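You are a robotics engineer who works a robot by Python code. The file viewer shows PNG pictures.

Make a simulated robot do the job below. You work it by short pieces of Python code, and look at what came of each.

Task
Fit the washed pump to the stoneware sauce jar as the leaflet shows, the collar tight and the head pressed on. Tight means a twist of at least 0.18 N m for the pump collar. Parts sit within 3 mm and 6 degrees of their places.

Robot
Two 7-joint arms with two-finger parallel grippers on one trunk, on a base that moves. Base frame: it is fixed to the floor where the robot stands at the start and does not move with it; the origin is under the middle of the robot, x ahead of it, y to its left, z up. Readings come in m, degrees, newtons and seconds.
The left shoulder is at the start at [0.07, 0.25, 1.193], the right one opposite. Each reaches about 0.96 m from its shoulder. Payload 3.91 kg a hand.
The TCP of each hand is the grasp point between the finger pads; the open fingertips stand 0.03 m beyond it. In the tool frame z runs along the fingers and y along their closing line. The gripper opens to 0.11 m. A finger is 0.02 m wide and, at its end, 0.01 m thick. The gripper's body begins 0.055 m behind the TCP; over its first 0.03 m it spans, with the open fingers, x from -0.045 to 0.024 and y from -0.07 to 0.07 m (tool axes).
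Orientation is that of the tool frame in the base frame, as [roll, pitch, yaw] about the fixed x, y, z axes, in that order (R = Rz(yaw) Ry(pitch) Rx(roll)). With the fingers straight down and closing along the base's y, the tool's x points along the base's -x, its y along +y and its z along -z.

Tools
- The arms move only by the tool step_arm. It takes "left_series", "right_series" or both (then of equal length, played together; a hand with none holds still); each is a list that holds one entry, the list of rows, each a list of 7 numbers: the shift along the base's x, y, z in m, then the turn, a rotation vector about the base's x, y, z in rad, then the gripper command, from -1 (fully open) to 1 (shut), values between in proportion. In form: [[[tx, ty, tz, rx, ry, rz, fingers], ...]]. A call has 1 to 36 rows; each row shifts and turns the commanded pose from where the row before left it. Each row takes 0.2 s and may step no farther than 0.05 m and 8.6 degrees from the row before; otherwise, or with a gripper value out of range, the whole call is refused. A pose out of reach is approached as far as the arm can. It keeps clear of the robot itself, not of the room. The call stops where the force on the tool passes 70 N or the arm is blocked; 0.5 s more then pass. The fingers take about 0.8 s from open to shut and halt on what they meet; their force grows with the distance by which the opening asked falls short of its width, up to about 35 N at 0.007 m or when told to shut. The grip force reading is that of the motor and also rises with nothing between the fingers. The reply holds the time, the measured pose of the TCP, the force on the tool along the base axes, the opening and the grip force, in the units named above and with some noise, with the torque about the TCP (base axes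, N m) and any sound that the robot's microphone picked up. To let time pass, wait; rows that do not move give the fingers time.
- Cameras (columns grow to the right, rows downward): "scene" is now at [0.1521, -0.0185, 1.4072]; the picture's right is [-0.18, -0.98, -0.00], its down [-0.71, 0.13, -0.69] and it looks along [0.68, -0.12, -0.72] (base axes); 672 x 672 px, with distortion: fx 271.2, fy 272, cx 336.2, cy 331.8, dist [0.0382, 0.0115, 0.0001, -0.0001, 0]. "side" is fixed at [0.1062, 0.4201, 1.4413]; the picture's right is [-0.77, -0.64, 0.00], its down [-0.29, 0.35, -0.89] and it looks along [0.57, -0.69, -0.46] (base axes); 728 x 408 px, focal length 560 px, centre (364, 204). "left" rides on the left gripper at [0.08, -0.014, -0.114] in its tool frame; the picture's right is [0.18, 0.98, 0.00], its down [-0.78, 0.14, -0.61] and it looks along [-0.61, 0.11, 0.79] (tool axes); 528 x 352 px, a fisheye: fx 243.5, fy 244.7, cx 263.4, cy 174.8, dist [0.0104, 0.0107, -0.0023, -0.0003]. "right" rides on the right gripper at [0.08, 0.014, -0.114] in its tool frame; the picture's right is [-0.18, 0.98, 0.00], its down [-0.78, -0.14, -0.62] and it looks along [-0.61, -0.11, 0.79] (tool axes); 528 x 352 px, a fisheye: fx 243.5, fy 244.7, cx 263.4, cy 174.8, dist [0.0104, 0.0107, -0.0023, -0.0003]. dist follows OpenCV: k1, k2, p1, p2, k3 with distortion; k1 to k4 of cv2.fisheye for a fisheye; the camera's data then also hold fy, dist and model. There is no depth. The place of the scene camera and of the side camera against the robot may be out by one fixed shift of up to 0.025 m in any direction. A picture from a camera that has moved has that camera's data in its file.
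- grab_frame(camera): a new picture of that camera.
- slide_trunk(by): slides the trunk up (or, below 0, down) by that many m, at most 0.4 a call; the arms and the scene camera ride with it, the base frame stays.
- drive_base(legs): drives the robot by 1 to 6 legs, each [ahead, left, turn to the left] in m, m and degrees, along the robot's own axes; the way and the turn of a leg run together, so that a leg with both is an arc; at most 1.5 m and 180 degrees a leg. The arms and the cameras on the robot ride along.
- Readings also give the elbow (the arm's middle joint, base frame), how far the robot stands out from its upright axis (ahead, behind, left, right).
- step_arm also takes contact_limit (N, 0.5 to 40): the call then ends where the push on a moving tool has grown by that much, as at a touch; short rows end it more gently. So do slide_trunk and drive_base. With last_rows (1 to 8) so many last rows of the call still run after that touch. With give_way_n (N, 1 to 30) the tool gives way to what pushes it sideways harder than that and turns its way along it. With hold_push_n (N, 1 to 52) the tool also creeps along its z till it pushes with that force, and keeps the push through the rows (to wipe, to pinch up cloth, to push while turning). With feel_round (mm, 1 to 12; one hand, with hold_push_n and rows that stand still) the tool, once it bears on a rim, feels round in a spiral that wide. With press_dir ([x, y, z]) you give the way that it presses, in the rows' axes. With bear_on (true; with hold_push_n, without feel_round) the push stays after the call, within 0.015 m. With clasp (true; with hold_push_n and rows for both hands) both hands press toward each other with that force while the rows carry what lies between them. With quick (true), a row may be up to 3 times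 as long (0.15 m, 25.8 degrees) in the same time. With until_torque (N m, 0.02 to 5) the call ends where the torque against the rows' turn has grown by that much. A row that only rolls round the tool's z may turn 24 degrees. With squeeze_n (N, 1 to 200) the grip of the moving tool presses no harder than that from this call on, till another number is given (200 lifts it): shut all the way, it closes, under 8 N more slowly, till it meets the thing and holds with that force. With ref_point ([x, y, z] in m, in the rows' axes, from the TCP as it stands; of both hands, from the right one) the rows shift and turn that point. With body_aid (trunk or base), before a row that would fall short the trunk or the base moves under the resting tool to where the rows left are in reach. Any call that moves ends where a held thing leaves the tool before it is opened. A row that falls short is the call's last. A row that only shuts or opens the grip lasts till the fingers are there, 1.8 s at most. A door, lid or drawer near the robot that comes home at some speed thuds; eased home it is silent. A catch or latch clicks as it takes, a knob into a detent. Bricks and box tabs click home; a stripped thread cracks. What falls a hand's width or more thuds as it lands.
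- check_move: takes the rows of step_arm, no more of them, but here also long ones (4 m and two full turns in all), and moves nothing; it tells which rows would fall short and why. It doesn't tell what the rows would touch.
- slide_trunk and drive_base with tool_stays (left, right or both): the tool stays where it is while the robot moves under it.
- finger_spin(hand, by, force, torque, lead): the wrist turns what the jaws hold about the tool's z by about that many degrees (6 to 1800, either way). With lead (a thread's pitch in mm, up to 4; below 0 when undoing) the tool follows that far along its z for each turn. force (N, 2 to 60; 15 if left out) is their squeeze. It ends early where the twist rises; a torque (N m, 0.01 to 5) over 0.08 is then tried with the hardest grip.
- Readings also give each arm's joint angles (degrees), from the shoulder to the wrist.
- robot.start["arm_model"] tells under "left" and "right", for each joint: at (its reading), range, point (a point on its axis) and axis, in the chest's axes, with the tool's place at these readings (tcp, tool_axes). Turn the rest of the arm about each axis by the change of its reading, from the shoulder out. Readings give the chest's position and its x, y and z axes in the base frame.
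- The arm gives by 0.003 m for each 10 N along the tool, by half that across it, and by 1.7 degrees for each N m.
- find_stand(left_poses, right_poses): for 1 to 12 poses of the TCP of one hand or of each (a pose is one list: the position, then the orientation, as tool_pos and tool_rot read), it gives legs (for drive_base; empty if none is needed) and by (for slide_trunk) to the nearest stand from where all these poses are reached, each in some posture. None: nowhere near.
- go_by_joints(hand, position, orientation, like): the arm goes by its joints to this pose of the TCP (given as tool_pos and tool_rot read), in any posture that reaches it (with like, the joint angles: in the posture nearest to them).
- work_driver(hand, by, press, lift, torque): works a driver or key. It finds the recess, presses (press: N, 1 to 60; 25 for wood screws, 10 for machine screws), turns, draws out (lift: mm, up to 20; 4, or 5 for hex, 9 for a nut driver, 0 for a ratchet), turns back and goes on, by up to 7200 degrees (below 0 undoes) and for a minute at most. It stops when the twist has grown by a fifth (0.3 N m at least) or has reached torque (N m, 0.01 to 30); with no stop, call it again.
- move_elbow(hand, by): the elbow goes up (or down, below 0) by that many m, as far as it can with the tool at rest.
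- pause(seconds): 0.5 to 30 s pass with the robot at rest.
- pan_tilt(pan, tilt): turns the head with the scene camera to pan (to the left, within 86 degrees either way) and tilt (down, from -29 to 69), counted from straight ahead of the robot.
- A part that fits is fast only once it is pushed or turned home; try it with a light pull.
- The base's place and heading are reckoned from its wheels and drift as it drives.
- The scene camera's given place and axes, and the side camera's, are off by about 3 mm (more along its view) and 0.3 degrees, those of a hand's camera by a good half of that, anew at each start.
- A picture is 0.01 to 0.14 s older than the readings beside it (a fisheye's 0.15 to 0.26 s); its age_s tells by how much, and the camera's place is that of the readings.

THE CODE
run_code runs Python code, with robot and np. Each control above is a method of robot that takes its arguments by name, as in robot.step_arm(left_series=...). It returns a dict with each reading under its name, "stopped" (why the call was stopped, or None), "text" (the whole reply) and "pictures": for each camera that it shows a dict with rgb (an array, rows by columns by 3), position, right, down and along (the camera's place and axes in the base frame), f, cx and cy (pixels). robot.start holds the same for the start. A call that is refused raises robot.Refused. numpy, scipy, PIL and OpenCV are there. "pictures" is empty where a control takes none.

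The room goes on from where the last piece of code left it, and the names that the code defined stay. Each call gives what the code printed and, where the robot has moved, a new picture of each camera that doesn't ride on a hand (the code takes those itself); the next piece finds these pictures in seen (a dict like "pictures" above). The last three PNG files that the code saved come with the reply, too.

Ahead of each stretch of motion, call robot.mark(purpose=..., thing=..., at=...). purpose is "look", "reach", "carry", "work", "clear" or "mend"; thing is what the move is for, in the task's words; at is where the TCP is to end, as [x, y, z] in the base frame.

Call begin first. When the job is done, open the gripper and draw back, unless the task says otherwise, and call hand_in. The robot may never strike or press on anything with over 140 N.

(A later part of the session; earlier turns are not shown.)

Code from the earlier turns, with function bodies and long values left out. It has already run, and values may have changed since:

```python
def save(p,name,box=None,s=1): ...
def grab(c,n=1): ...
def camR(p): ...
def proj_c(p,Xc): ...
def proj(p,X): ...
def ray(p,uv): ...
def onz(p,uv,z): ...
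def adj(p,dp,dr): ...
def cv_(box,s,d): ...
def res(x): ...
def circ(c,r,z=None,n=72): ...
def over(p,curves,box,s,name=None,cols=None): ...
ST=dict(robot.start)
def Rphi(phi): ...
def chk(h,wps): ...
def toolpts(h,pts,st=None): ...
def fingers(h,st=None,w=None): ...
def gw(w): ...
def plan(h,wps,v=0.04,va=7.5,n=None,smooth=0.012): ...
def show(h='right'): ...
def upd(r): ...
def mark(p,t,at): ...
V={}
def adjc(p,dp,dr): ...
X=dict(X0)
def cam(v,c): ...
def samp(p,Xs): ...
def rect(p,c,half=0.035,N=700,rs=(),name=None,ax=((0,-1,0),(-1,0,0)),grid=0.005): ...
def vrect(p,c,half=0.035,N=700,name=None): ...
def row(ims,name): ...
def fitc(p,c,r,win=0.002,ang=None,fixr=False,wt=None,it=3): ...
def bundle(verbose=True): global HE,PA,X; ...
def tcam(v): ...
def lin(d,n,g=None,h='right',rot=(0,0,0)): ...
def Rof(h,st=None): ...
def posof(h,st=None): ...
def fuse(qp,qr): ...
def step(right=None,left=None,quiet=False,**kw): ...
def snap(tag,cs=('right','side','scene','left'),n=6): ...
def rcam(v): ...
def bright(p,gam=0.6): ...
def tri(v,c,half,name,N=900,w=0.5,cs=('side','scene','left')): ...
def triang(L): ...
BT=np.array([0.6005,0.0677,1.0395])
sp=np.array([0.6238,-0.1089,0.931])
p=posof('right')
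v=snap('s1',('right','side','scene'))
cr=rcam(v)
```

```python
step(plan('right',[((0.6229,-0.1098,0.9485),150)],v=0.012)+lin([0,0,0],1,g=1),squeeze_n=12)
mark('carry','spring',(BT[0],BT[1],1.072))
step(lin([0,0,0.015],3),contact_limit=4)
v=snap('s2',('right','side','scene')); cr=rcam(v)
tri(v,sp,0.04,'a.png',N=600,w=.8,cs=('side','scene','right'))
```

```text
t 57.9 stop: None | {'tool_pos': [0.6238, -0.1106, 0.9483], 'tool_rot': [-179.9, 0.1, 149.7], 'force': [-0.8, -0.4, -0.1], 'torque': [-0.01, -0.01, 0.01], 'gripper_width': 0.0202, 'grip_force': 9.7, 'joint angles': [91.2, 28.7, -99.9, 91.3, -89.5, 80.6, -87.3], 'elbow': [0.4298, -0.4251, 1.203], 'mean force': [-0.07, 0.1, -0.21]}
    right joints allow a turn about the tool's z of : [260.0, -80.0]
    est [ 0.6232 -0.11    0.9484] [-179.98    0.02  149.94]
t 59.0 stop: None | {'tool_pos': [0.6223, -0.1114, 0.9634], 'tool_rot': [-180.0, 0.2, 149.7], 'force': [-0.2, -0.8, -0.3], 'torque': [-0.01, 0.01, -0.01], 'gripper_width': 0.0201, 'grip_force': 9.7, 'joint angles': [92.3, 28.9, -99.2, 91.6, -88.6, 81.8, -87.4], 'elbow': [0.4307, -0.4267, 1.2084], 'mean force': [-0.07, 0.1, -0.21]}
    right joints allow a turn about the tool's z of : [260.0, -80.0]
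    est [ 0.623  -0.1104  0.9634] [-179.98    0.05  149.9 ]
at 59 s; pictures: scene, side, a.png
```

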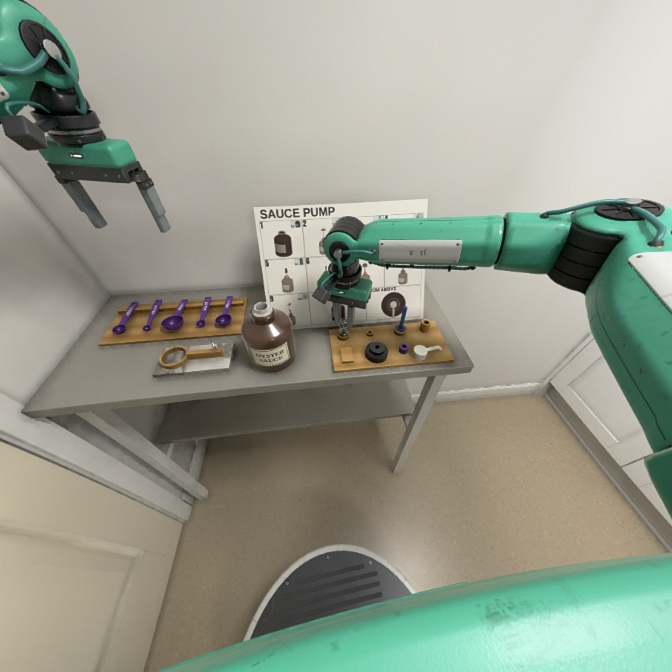

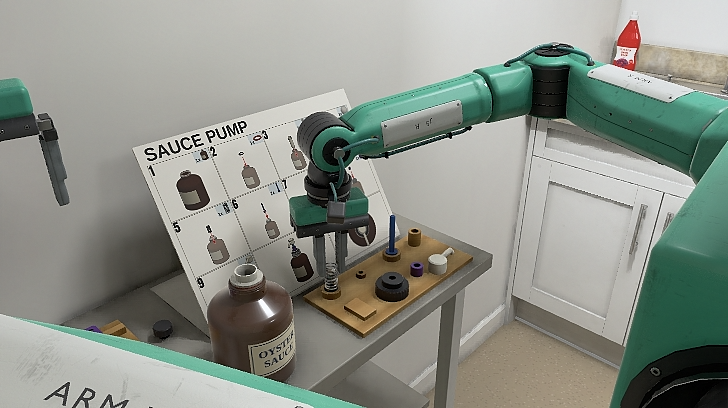

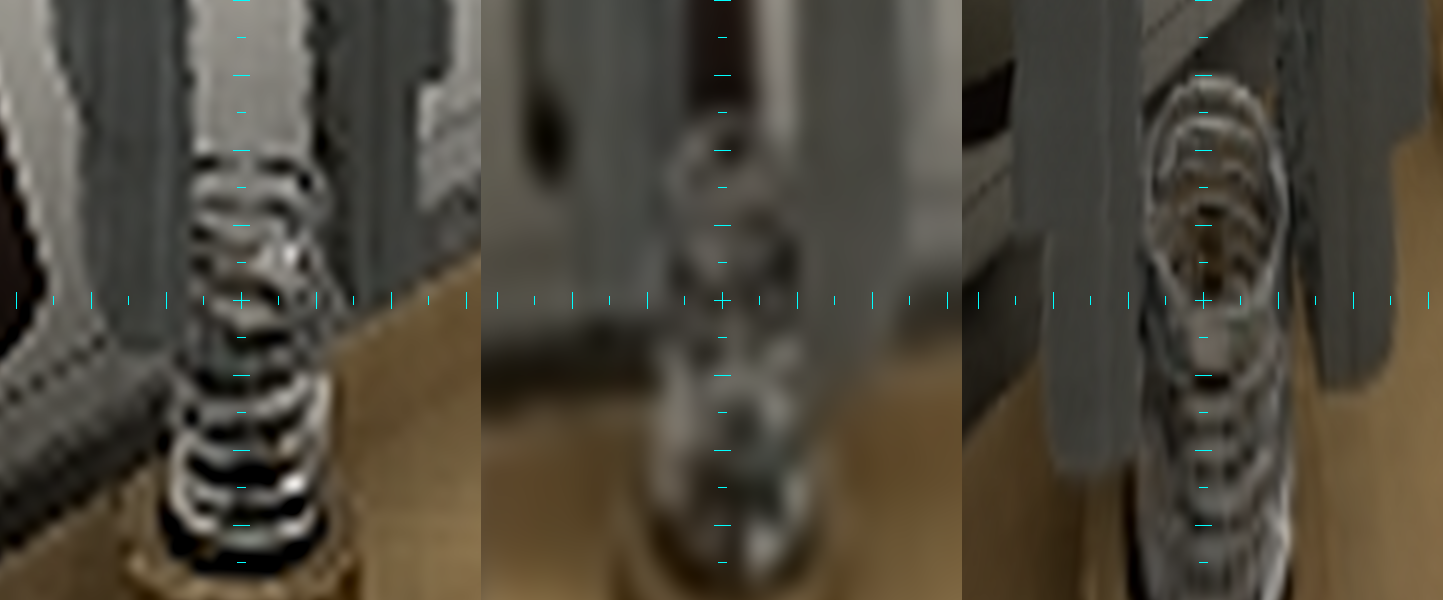

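```python
p=posof('right')
step(plan('right',[(p+[0,0,0.05],),((0.61,-0.03,1.125),),((BT[0],BT[1]-0.01,1.13),),((BT[0],BT[1],1.106),150)],v=0.035))
v=snap('s3'); cr=rcam(v)
tri(v,BT+[0,0,.02],0.045,'a.png',N=700,w=.55,cs=('side','scene','left','right'))
```

```text
t 61.7 stop: None | {'tool_pos': [0.6014, 0.0695, 1.1073], 'tool_rot': [179.9, 0.0, 150.3], 'force': [-0.9, -0.7, 0.0], 'torque': [0.0, 0.02, 0.01], 'gripper_width': 0.0201, 'grip_force': 9.5, 'joint angles': [102.5, 6.8, -91.7, 78.5, -78.1, 92.0, -78.6], 'elbow': [0.4577, -0.2767, 1.2828], 'mean force': [-0.07, 0.1, -0.21]}
    right joints allow a turn about the tool's z of : [280.0, -90.0]
    est [0.6009 0.0684 1.1065] [179.98  -0.   150.06]
at 62 s; pictures: scene, side, a.png
```

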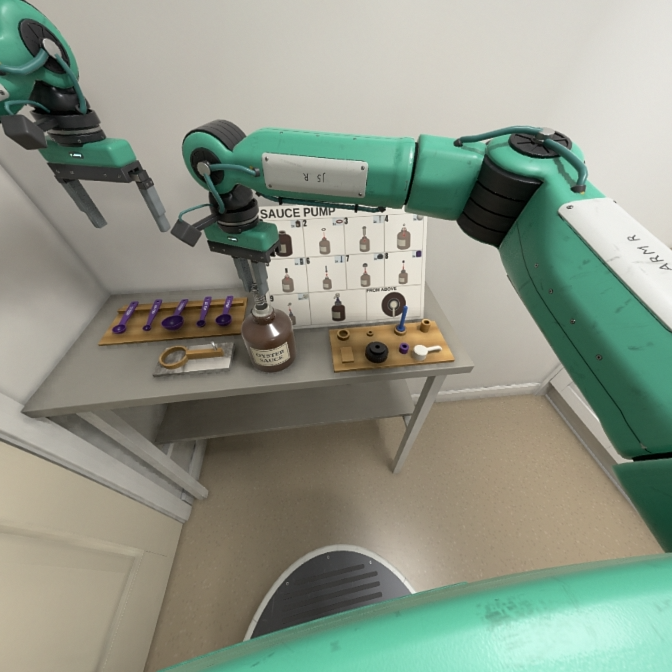

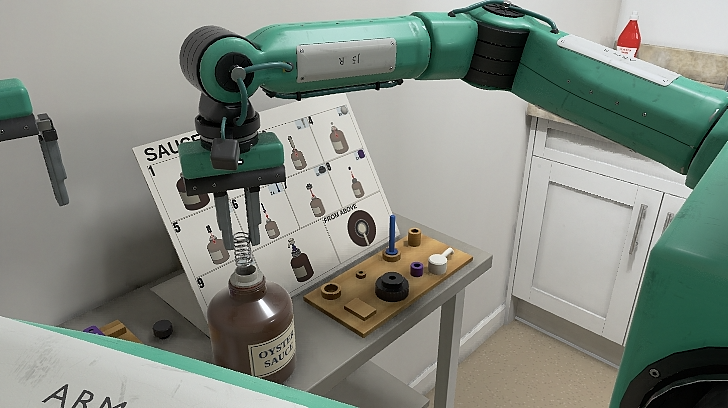

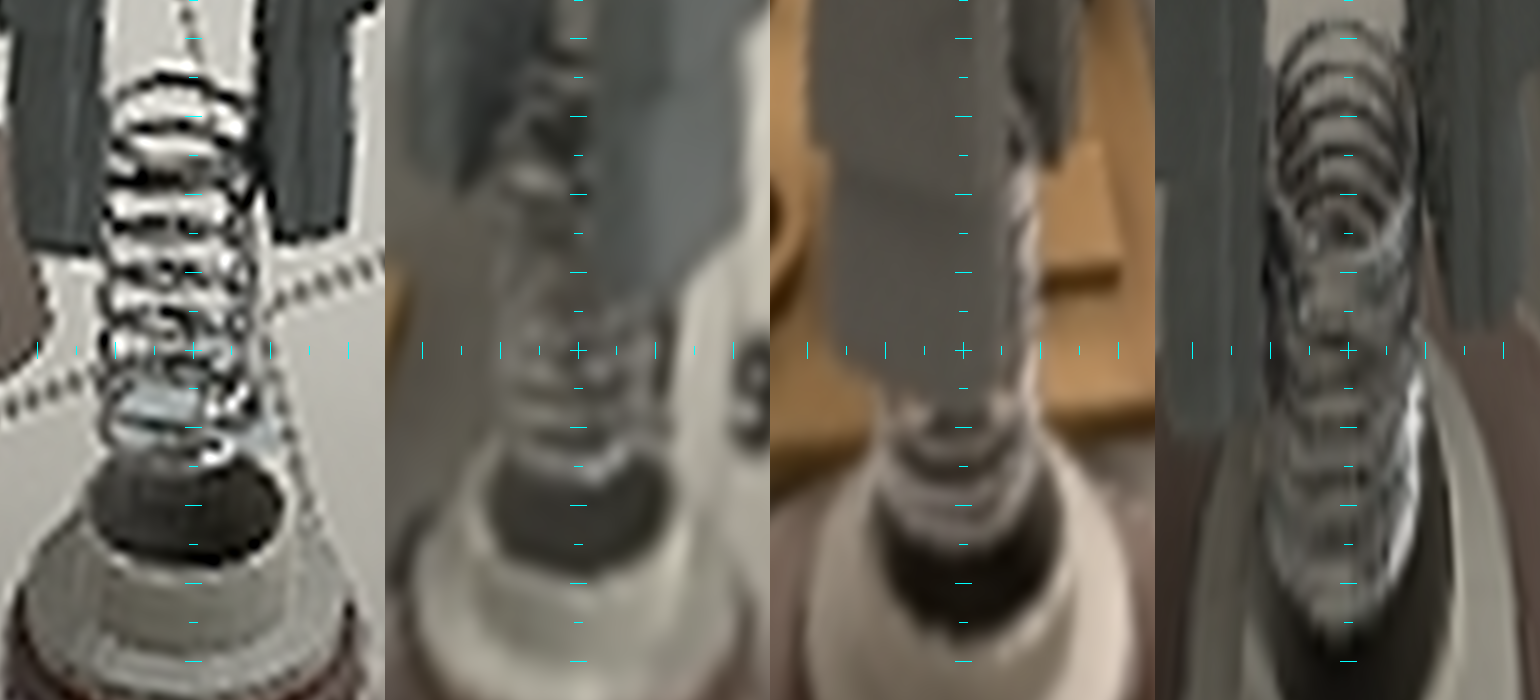

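```python
p=posof('right')
step(lin([-0.001,-0.0009,-0.004],1)+lin([0,0,1.0718-p[2]+0.004],6),contact_limit=3)
v=snap('s4',n=3)
tri(v,BT+[0,0,.005],0.03,'a.png',N=460,w=.8,cs=('side','scene','left','right'))
```

```text
t 64.1 stop: None | {'tool_pos': [0.6004, 0.0678, 1.0718], 'tool_rot': [179.9, 0.0, 150.3], 'force': [0.0, 0.6, -0.2], 'torque': [-0.01, -0.01, 0.0], 'gripper_width': 0.0201, 'grip_force': 9.2, 'joint angles': [100.4, 7.3, -94.1, 80.1, -79.6, 88.8, -78.0], 'elbow': [0.4648, -0.2783, 1.2663], 'mean force': [-0.07, 0.1, -0.21]}
    right joints allow a turn about the tool's z of : [280.0, -90.0]
    est [0.6    0.0676 1.0718] [179.97  -0.   150.1 ]
at 64 s; pictures: scene, side, a.png
```

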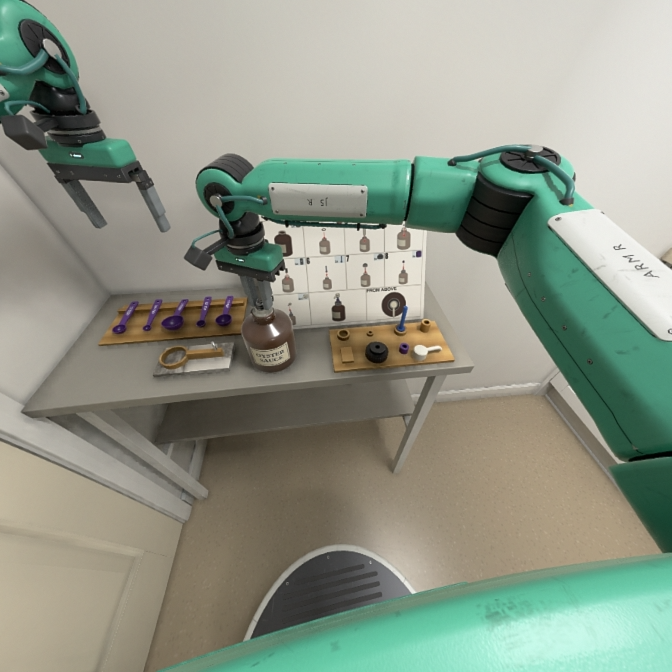

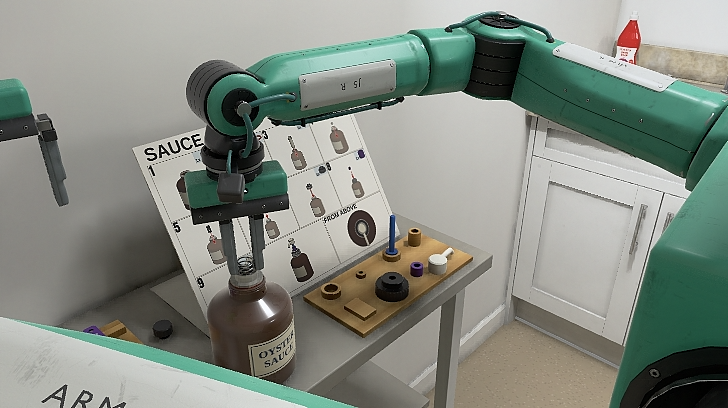

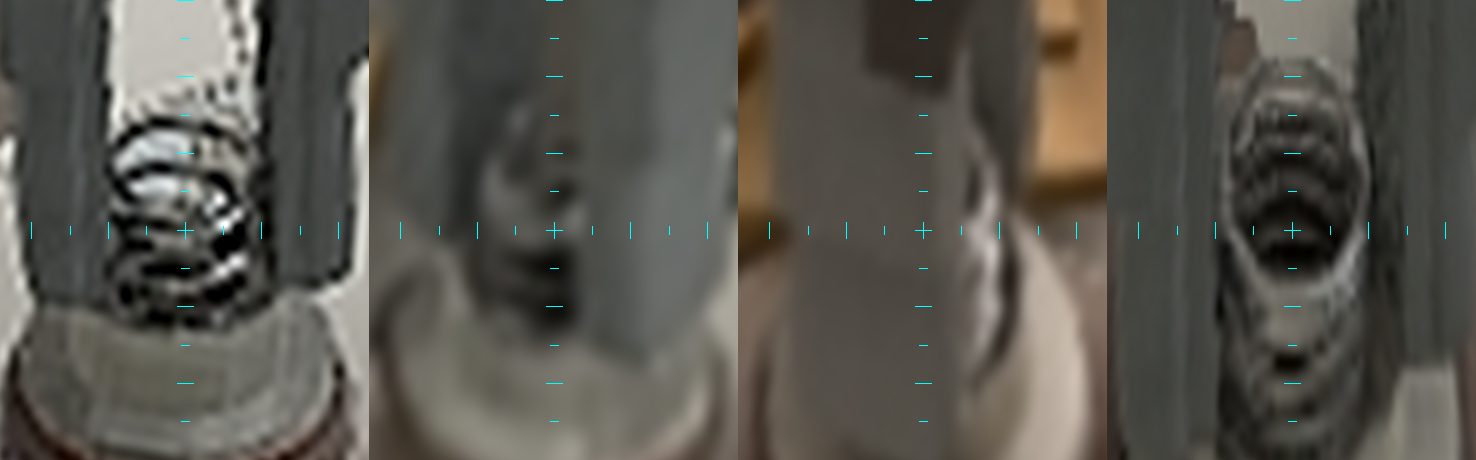

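```python
mark('clear','spring',posof('right'))
step(lin([0,0,0],2,g=gw(0.028)))
v=snap('s5',('right',),3); rect(bright(rcam(v)),BT,rs=(.0125,),N=500,name='c.png')
pl=np.array([0.6144,-0.2598,0.9745]); p=posof('right')
mark('reach','plunger',(pl[0],pl[1],0.982))
step(plan('right',[(p+[0,-0.006,0.018],),((pl[0],pl[1]+0.03,1.06),),((pl[0],pl[1],1.014),150)]))
v=snap('p1',('right','side','scene')); cr=rcam(v)
print(fitc(cr,pl,.0047,win=.0015))
row([rect(cr,pl,half=.025,rs=(.005,)),rect(cr,pl*[1,1,0]+[0,0,.903],half=.025,rs=(.011,))],'a.png')
tri(v,pl-[0,0,.035],0.06,'b.png',N=800,w=.5,cs=('side','scene','right'))
```

```text
t 64.9 stop: None | {'tool_pos': [0.6005, 0.068, 1.0718], 'tool_rot': [179.8, 0.0, 149.8], 'force': [0.5, -0.7, -0.4], 'torque': [0.0, -0.01, -0.01], 'gripper_width': 0.0282, 'grip_force': 0.2, 'joint angles': [100.4, 7.3, -94.2, 80.0, -79.6, 88.8, -77.5], 'elbow': [0.4648, -0.2783, 1.2663], 'mean force': [0.1, 0.04, -0.27]}
    left_mean force : [-0.15, 0.11, 0.07]
    right_mean force : [0.1, 0.04, -0.27]
    right joints allow a turn about the tool's z of : [280.0, -90.0]
    est [0.6001 0.0677 1.0718] [179.94   0.   150.05]
t 67.9 stop: None | {'tool_pos': [0.6122, -0.2612, 1.0124], 'tool_rot': [179.8, -0.1, 149.8], 'force': [0.3, 0.3, -0.3], 'torque': [0.02, -0.04, 0.02], 'gripper_width': 0.0282, 'grip_force': 0.0, 'joint angles': [96.9, 47.3, -98.1, 97.5, -85.9, 86.1, -100.0], 'elbow': [0.3549, -0.5291, 1.2269], 'mean force': [0.1, 0.04, -0.27]}
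    right joints allow a turn about the tool's z of : [270.0, -70.0]
    est [ 0.6133 -0.2605  1.0132] [179.96  -0.02 149.96]
(array([ 0.6156, -0.2598,  0.9745]), 0.00439, 0.216, 81)
at 68 s; pictures: scene, side, c.png, a.png, b.png
```

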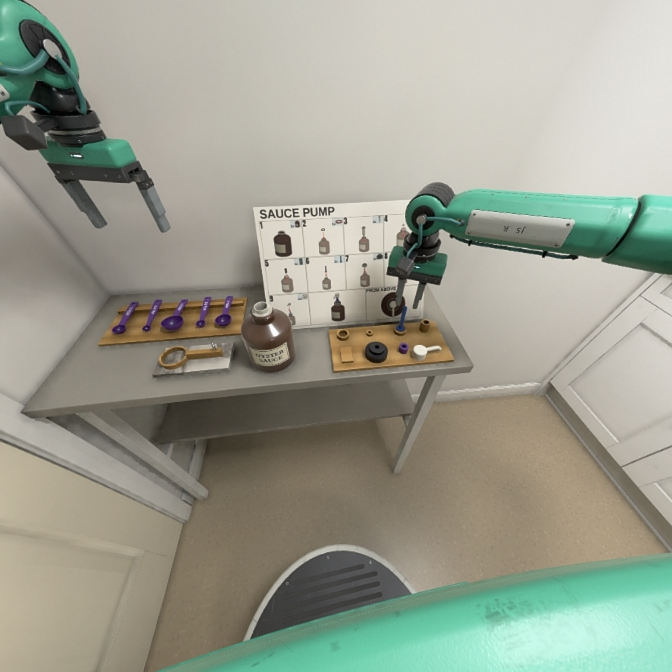

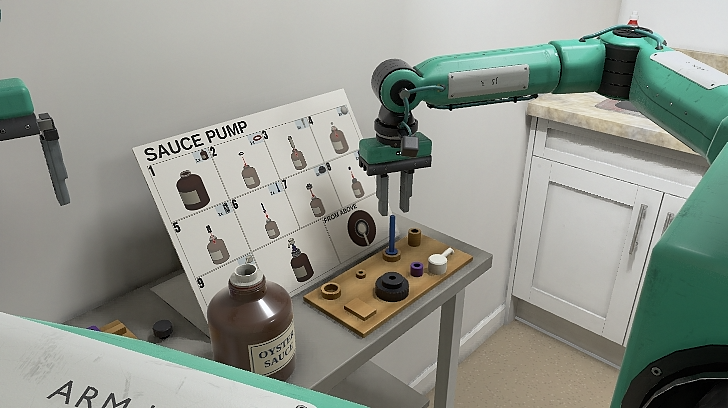

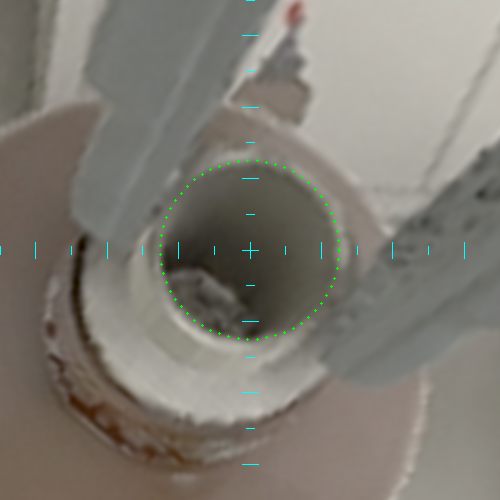

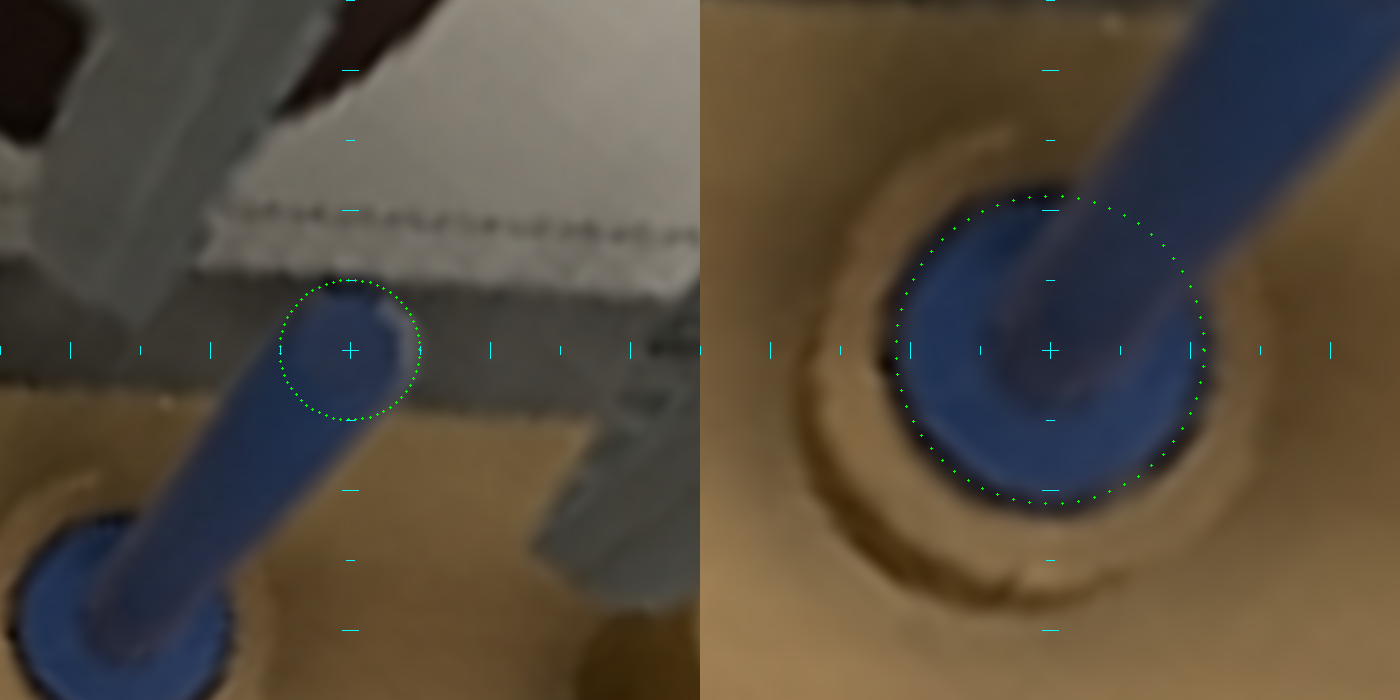

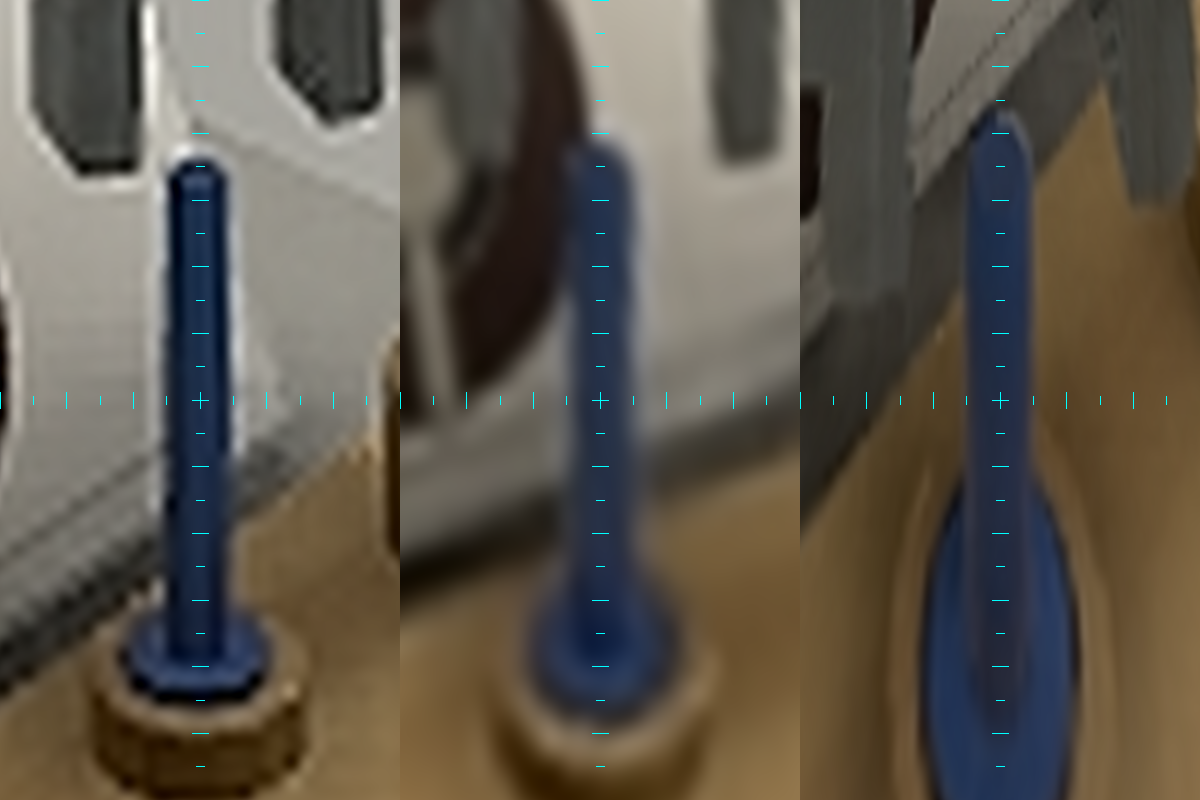

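```python
step(plan('right',[((0.6143,-0.2597,0.982),150)],v=0.014)+lin([0,0,0],1,g=1),squeeze_n=22)
mark('carry','plunger',(BT[0],BT[1],1.09))
step(lin([0,0,0.016],4),contact_limit=5)
v=snap('p2',('right','side','scene')); cr=rcam(v)
tri(v,pl-[0,0,.03],0.06,'b.png',N=800,w=.5,cs=('side','scene','right'))
```

```text
t 69.9 stop: None | {'tool_pos': [0.6141, -0.2604, 0.9808], 'tool_rot': [-180.0, -0.2, 149.8], 'force': [-0.1, -0.3, 1.0], 'torque': [0.03, 0.0, 0.0], 'gripper_width': 0.0091, 'grip_force': 15.0, 'joint angles': [94.0, 46.8, -98.9, 97.0, -88.0, 83.7, -100.0], 'elbow': [0.3584, -0.5254, 1.2138], 'mean force': [0.1, 0.04, -0.27]}
    right joints allow a turn about the tool's z of : [270.0, -70.0]
    est [ 0.6142 -0.2599  0.9816] [180.    -0.04 149.96]
t 71.1 stop: None | {'tool_pos': [0.6143, -0.2589, 0.9984], 'tool_rot': [180.0, 0.0, 149.8], 'force': [0.9, 0.3, -0.2], 'torque': [0.01, 0.0, 0.02], 'gripper_width': 0.0085, 'grip_force': 24.0, 'joint angles': [95.3, 46.9, -98.0, 97.2, -87.1, 85.2, -99.9], 'elbow': [0.3566, -0.5294, 1.2193], 'mean force': [0.1, 0.04, -0.27]}
    right joints allow a turn about the tool's z of : [270.0, -70.0]
    est [ 0.6142 -0.2597  0.9978] [180.    -0.03 149.93]
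at 71 s; pictures: scene, side, b.png
```

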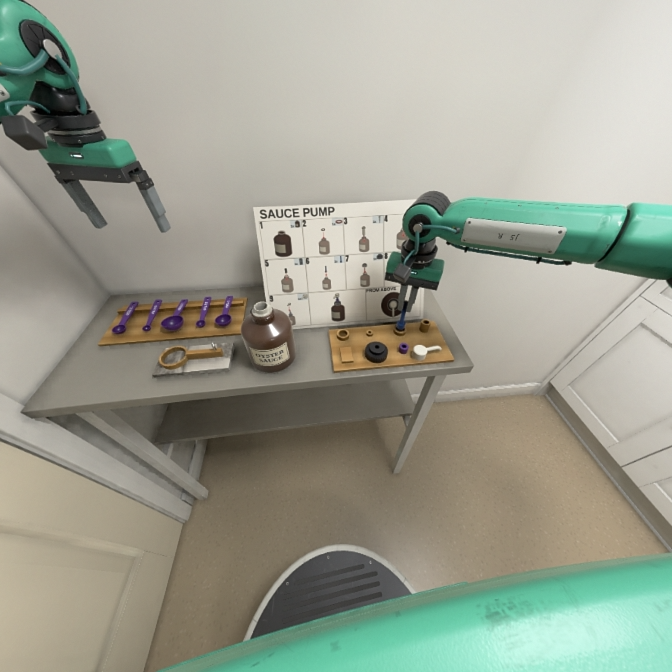

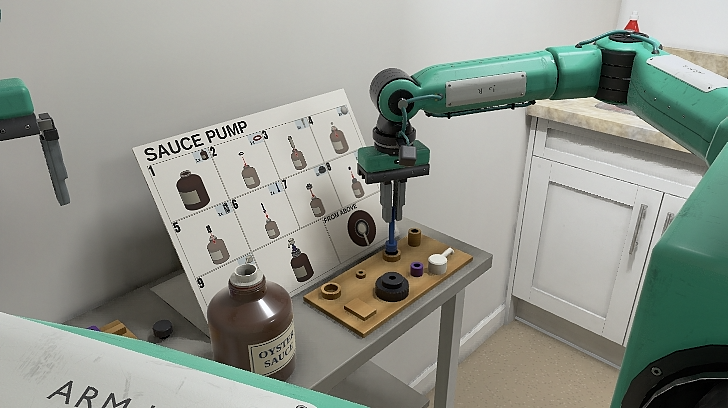

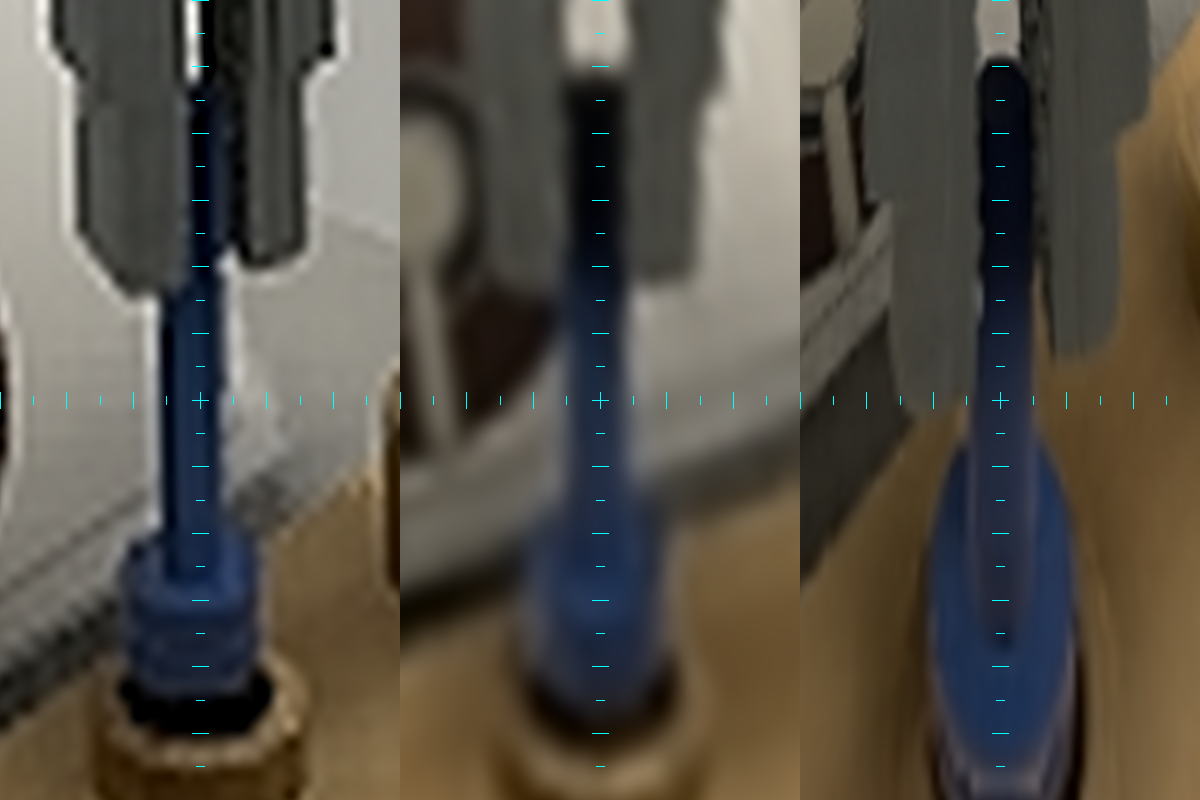

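```python
p=posof('right')
step(plan('right',[(p+[0,0,0.04],),((0.606,-0.05,1.155),),((BT[0],BT[1]-0.01,1.16),),((0.6002,0.0675,1.139),150)],v=0.037))
v=snap('p3'); cr=rcam(v)
tri(v,BT+[0,0,.025],0.05,'a.png',N=800,w=.48,cs=('side','scene','left','right'))
```

```text
t 74.7 stop: None | {'tool_pos': [0.601, 0.0671, 1.1398], 'tool_rot': [-179.9, 0.0, 149.8], 'force': [-1.0, 0.2, 0.1], 'torque': [0.04, -0.04, 0.01], 'gripper_width': 0.0085, 'grip_force': 24.5, 'joint angles': [105.9, 6.6, -91.8, 77.0, -74.8, 93.4, -79.1], 'elbow': [0.4547, -0.2777, 1.3055], 'mean force': [0.1, 0.04, -0.27]}
    right joints allow a turn about the tool's z of : [280.0, -90.0]
    est [0.6006 0.0673 1.1394] [-179.98   -0.    149.96]
at 75 s; pictures: scene, side, a.png
```

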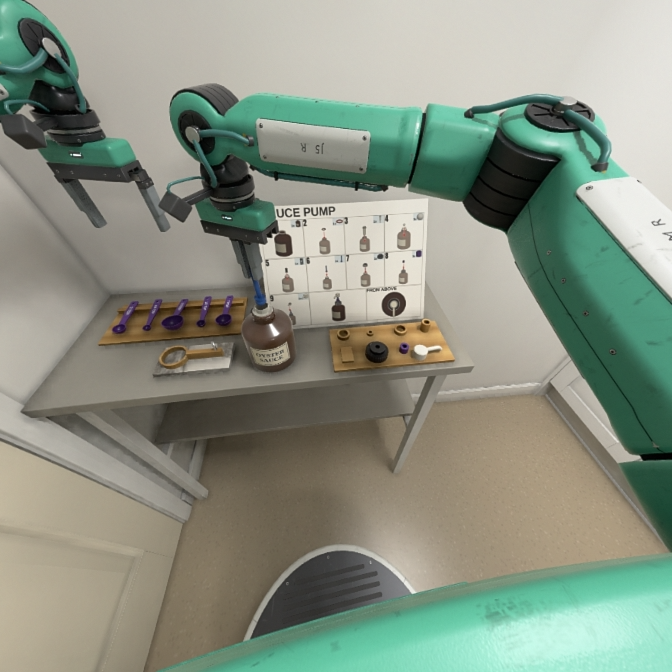

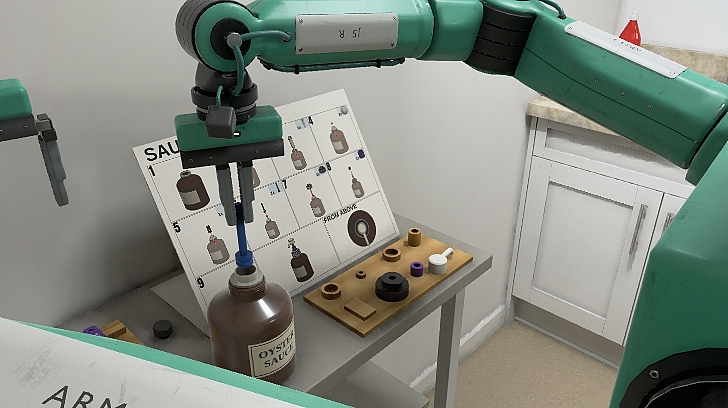

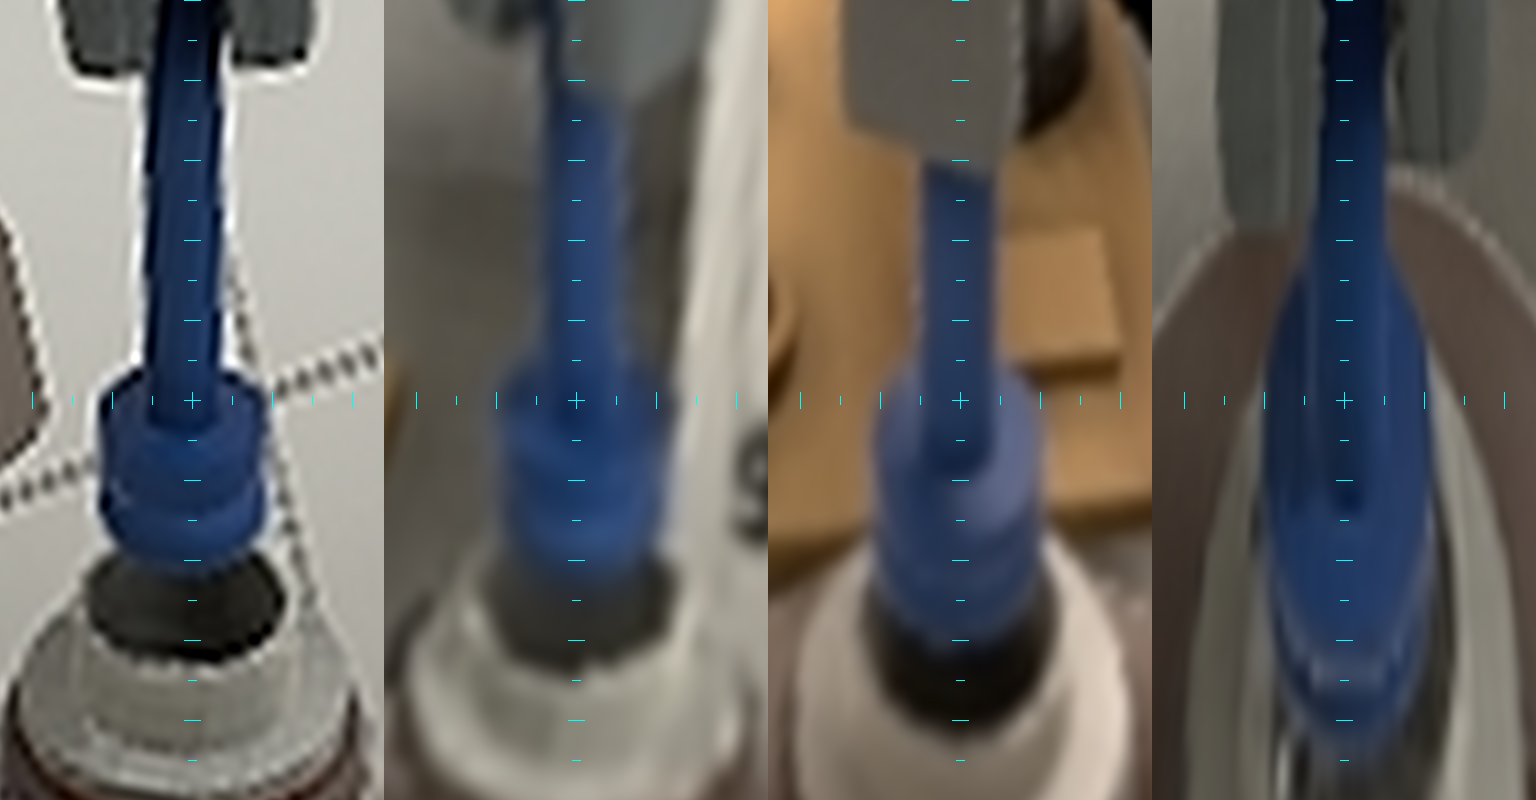

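```python
step(lin([-0.0002,0.0001,-0.004],1)+lin([0,0,-0.035],7)+lin([0,0,-0.024],16),contact_limit=2.5)
v=snap('p4',n=3)
tri(v,BT+[0,0,.025],0.05,'a.png',N=700,w=.5,cs=('side','scene','left','right'))
```

```text
t 77.3 stop: stopped in row 10 (right hand): the force on the tool changed by as much as was asked; the commanded pose now lies on the row's line, as far along as the tool got | {'tool_pos': [0.6013, 0.0666, 1.1001], 'tool_rot': [-179.9, 0.0, 149.8], 'force': [0.4, 0.1, -0.1], 'torque': [0.0, -0.02, -0.01], 'gripper_width': 0.0085, 'grip_force': 24.2, 'joint angles': [103.0, 7.0, -93.5, 78.8, -77.2, 90.5, -78.4], 'elbow': [0.4611, -0.279, 1.2826], 'mean force': [0.1, 0.04, -0.27]}
    right joints allow a turn about the tool's z of : [280.0, -90.0]
    stopped in row 10 (right hand) : the force on the tool changed by as much as was asked; the commanded pose now lies on the row's line, as far along as the tool got
    est [0.6013 0.0666 1.1001] [-179.95   -0.    149.9 ]
at 77 s; pictures: scene, side, a.png
```

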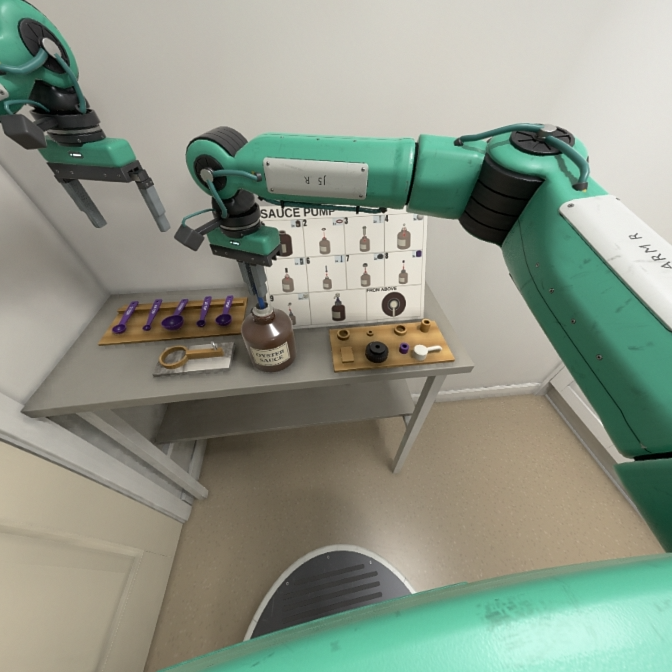

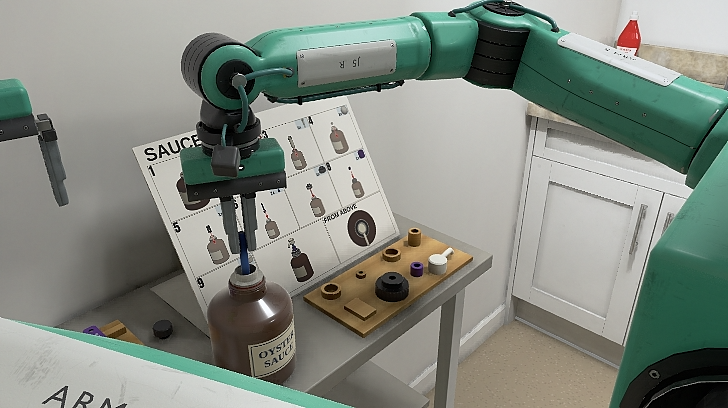

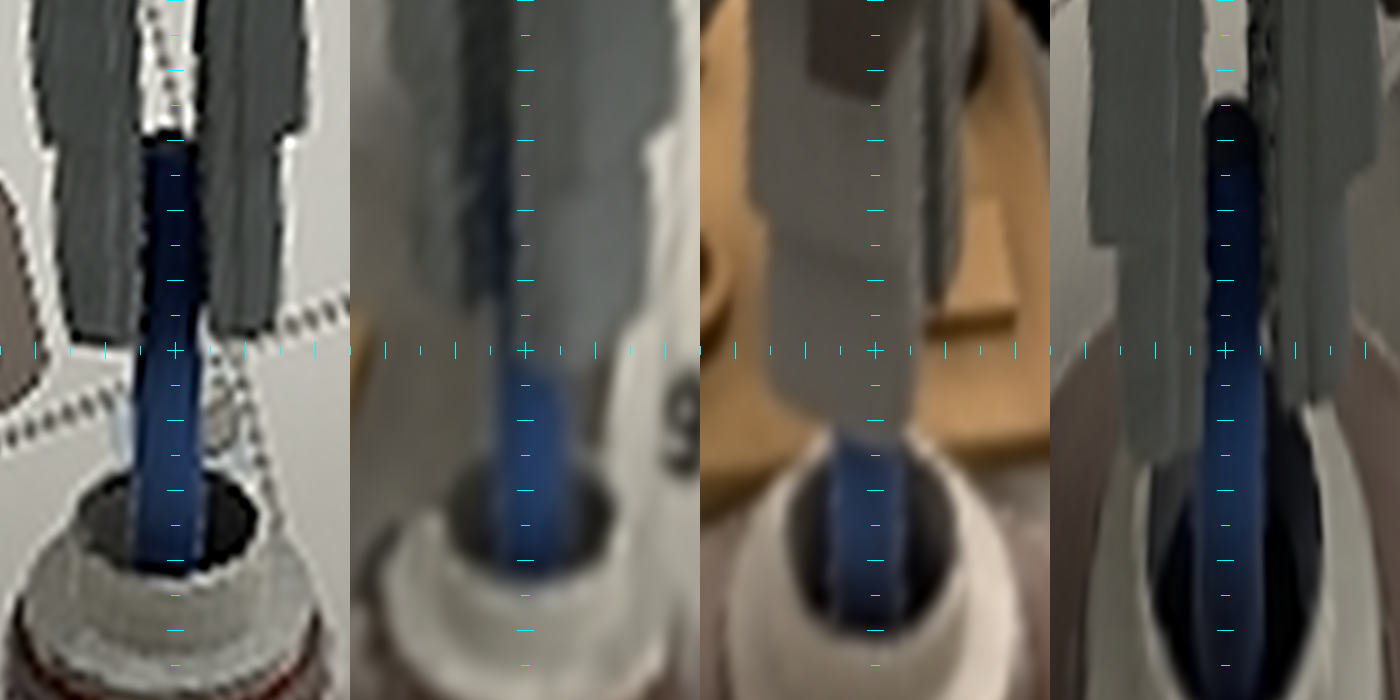

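```python
TL,TR=X['lTL'],X['lTR']; eu=(TR-TL); eu[2]=0; eu/=np.linalg.norm(eu)
BRc=triang([(rcam(V['b1']),(845/3,322/3)),(cam(V['g1'],'right'),(792/3,577/3))]); print(BRc)
ev=BRc-TR; ev-=eu*(ev@eu); Hh=np.linalg.norm(ev); ev/=Hh; nrm=np.cross(eu,ev)
def onleaf(p,uv):
    d=ray(p,np.array(uv,float)); return p['position']+d*((TR-p['position'])@nrm)/(d@nrm)
def leaf(p,uv,half=.045,N=700,w=.6): return rect(p,onleaf(p,np.array(uv)/3),half,N,ax=(eu,ev),grid=1).crop((int(N*(1-w)/2),0,int(N*(1+w)/2),N))
row([leaf(cam(V['g1'],'right'),(1190,50)),leaf(rcam(V['k1']),(1210,480)),leaf(rcam(V['s1']),(1310,320)),leaf(rcam(V['b1']),(1040,308),w=.8)],'a.png')
row([leaf(rcam(V['b1']),(1465,600)),leaf(rcam(V['s1']),(1485,590)),leaf(rcam(V['k1']),(1435,720)),leaf(cam(V['g1'],'right'),(1290,470))],'b.png')
```

```text
[ 0.6513 -0.329   0.8998]
at 77 s; pictures: a.png, b.png
```

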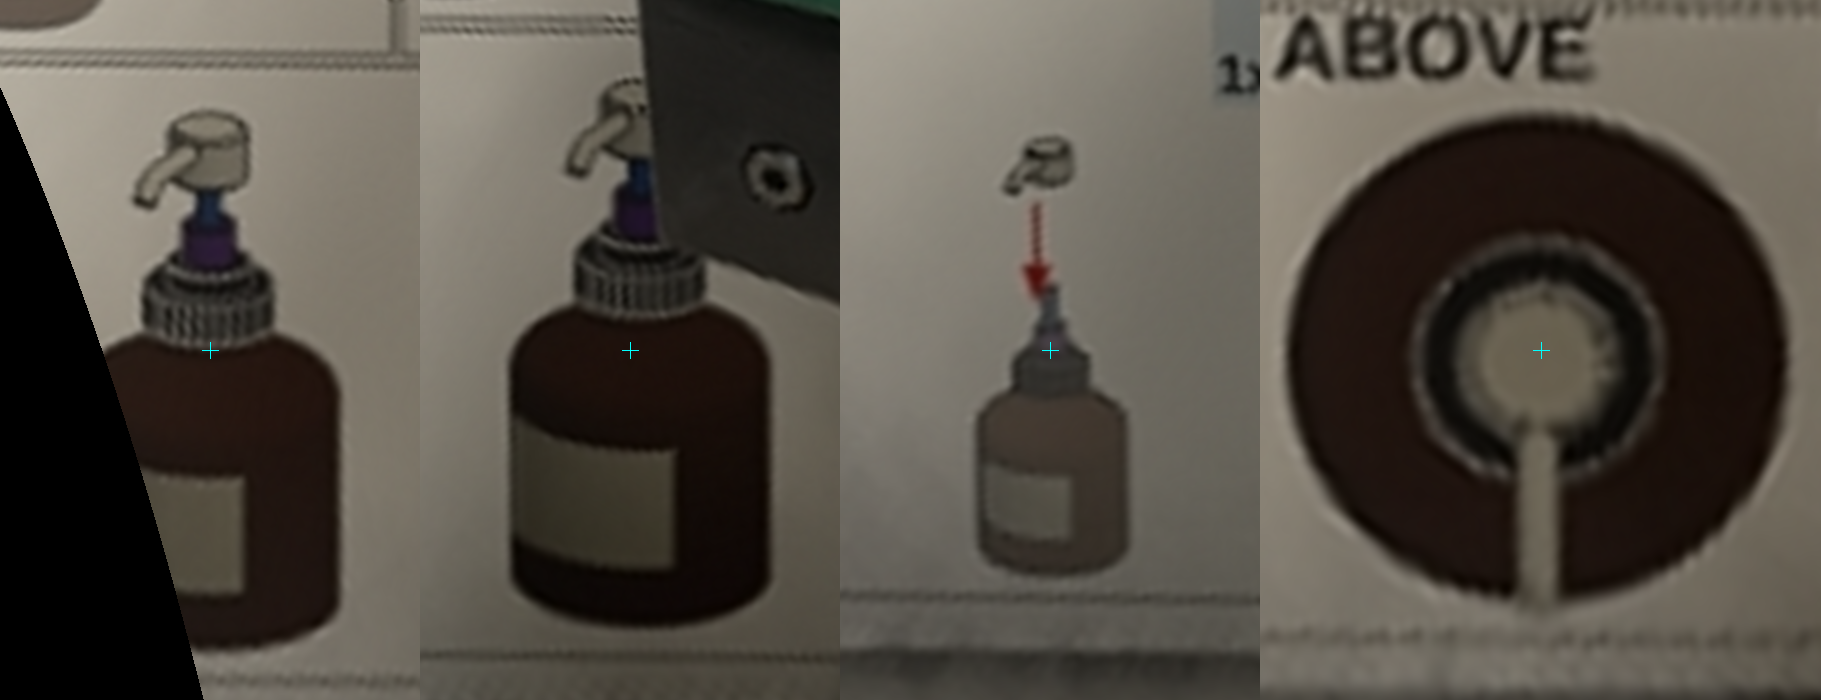

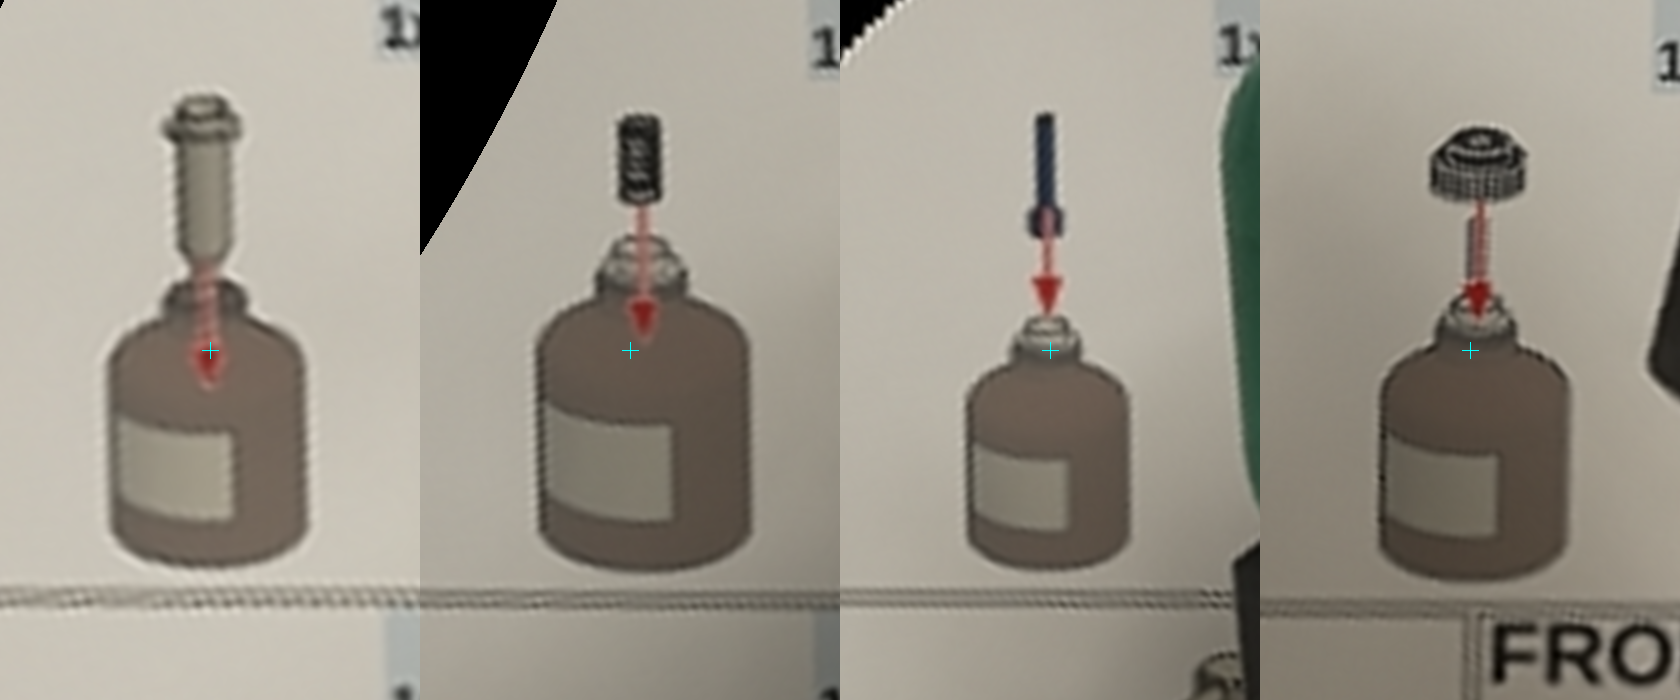

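```python
mark('clear','plunger',posof('right')+[0,0,.04])
step(lin([0,0,0],1,g=gw(0.03)))
v=snap('p5'); cr=rcam(v)
tri(v,BT+[0,0,.025],0.05,'a.png',N=700,w=.5,cs=('side','scene','left','right'))
```

```text
t 77.8 stop: None | {'tool_pos': [0.6015, 0.0669, 1.1001], 'tool_rot': [-179.9, 0.0, 149.8], 'force': [-0.1, -0.2, -0.9], 'torque': [-0.02, 0.01, 0.02], 'gripper_width': 0.0297, 'grip_force': 0.1, 'joint angles': [103.0, 6.9, -93.5, 78.6, -77.2, 90.6, -78.4], 'elbow': [0.4629, -0.2782, 1.2856], 'mean force': [-0.37, 0.1, 0.03]}
    left_mean force : [0.01, -0.22, 0.13]
    right_mean force : [-0.37, 0.1, 0.03]
    right joints allow a turn about the tool's z of : [280.0, -90.0]
    est [0.6014 0.0668 1.1001] [-179.94   -0.    149.87]
at 78 s; pictures: scene, side, a.png
```

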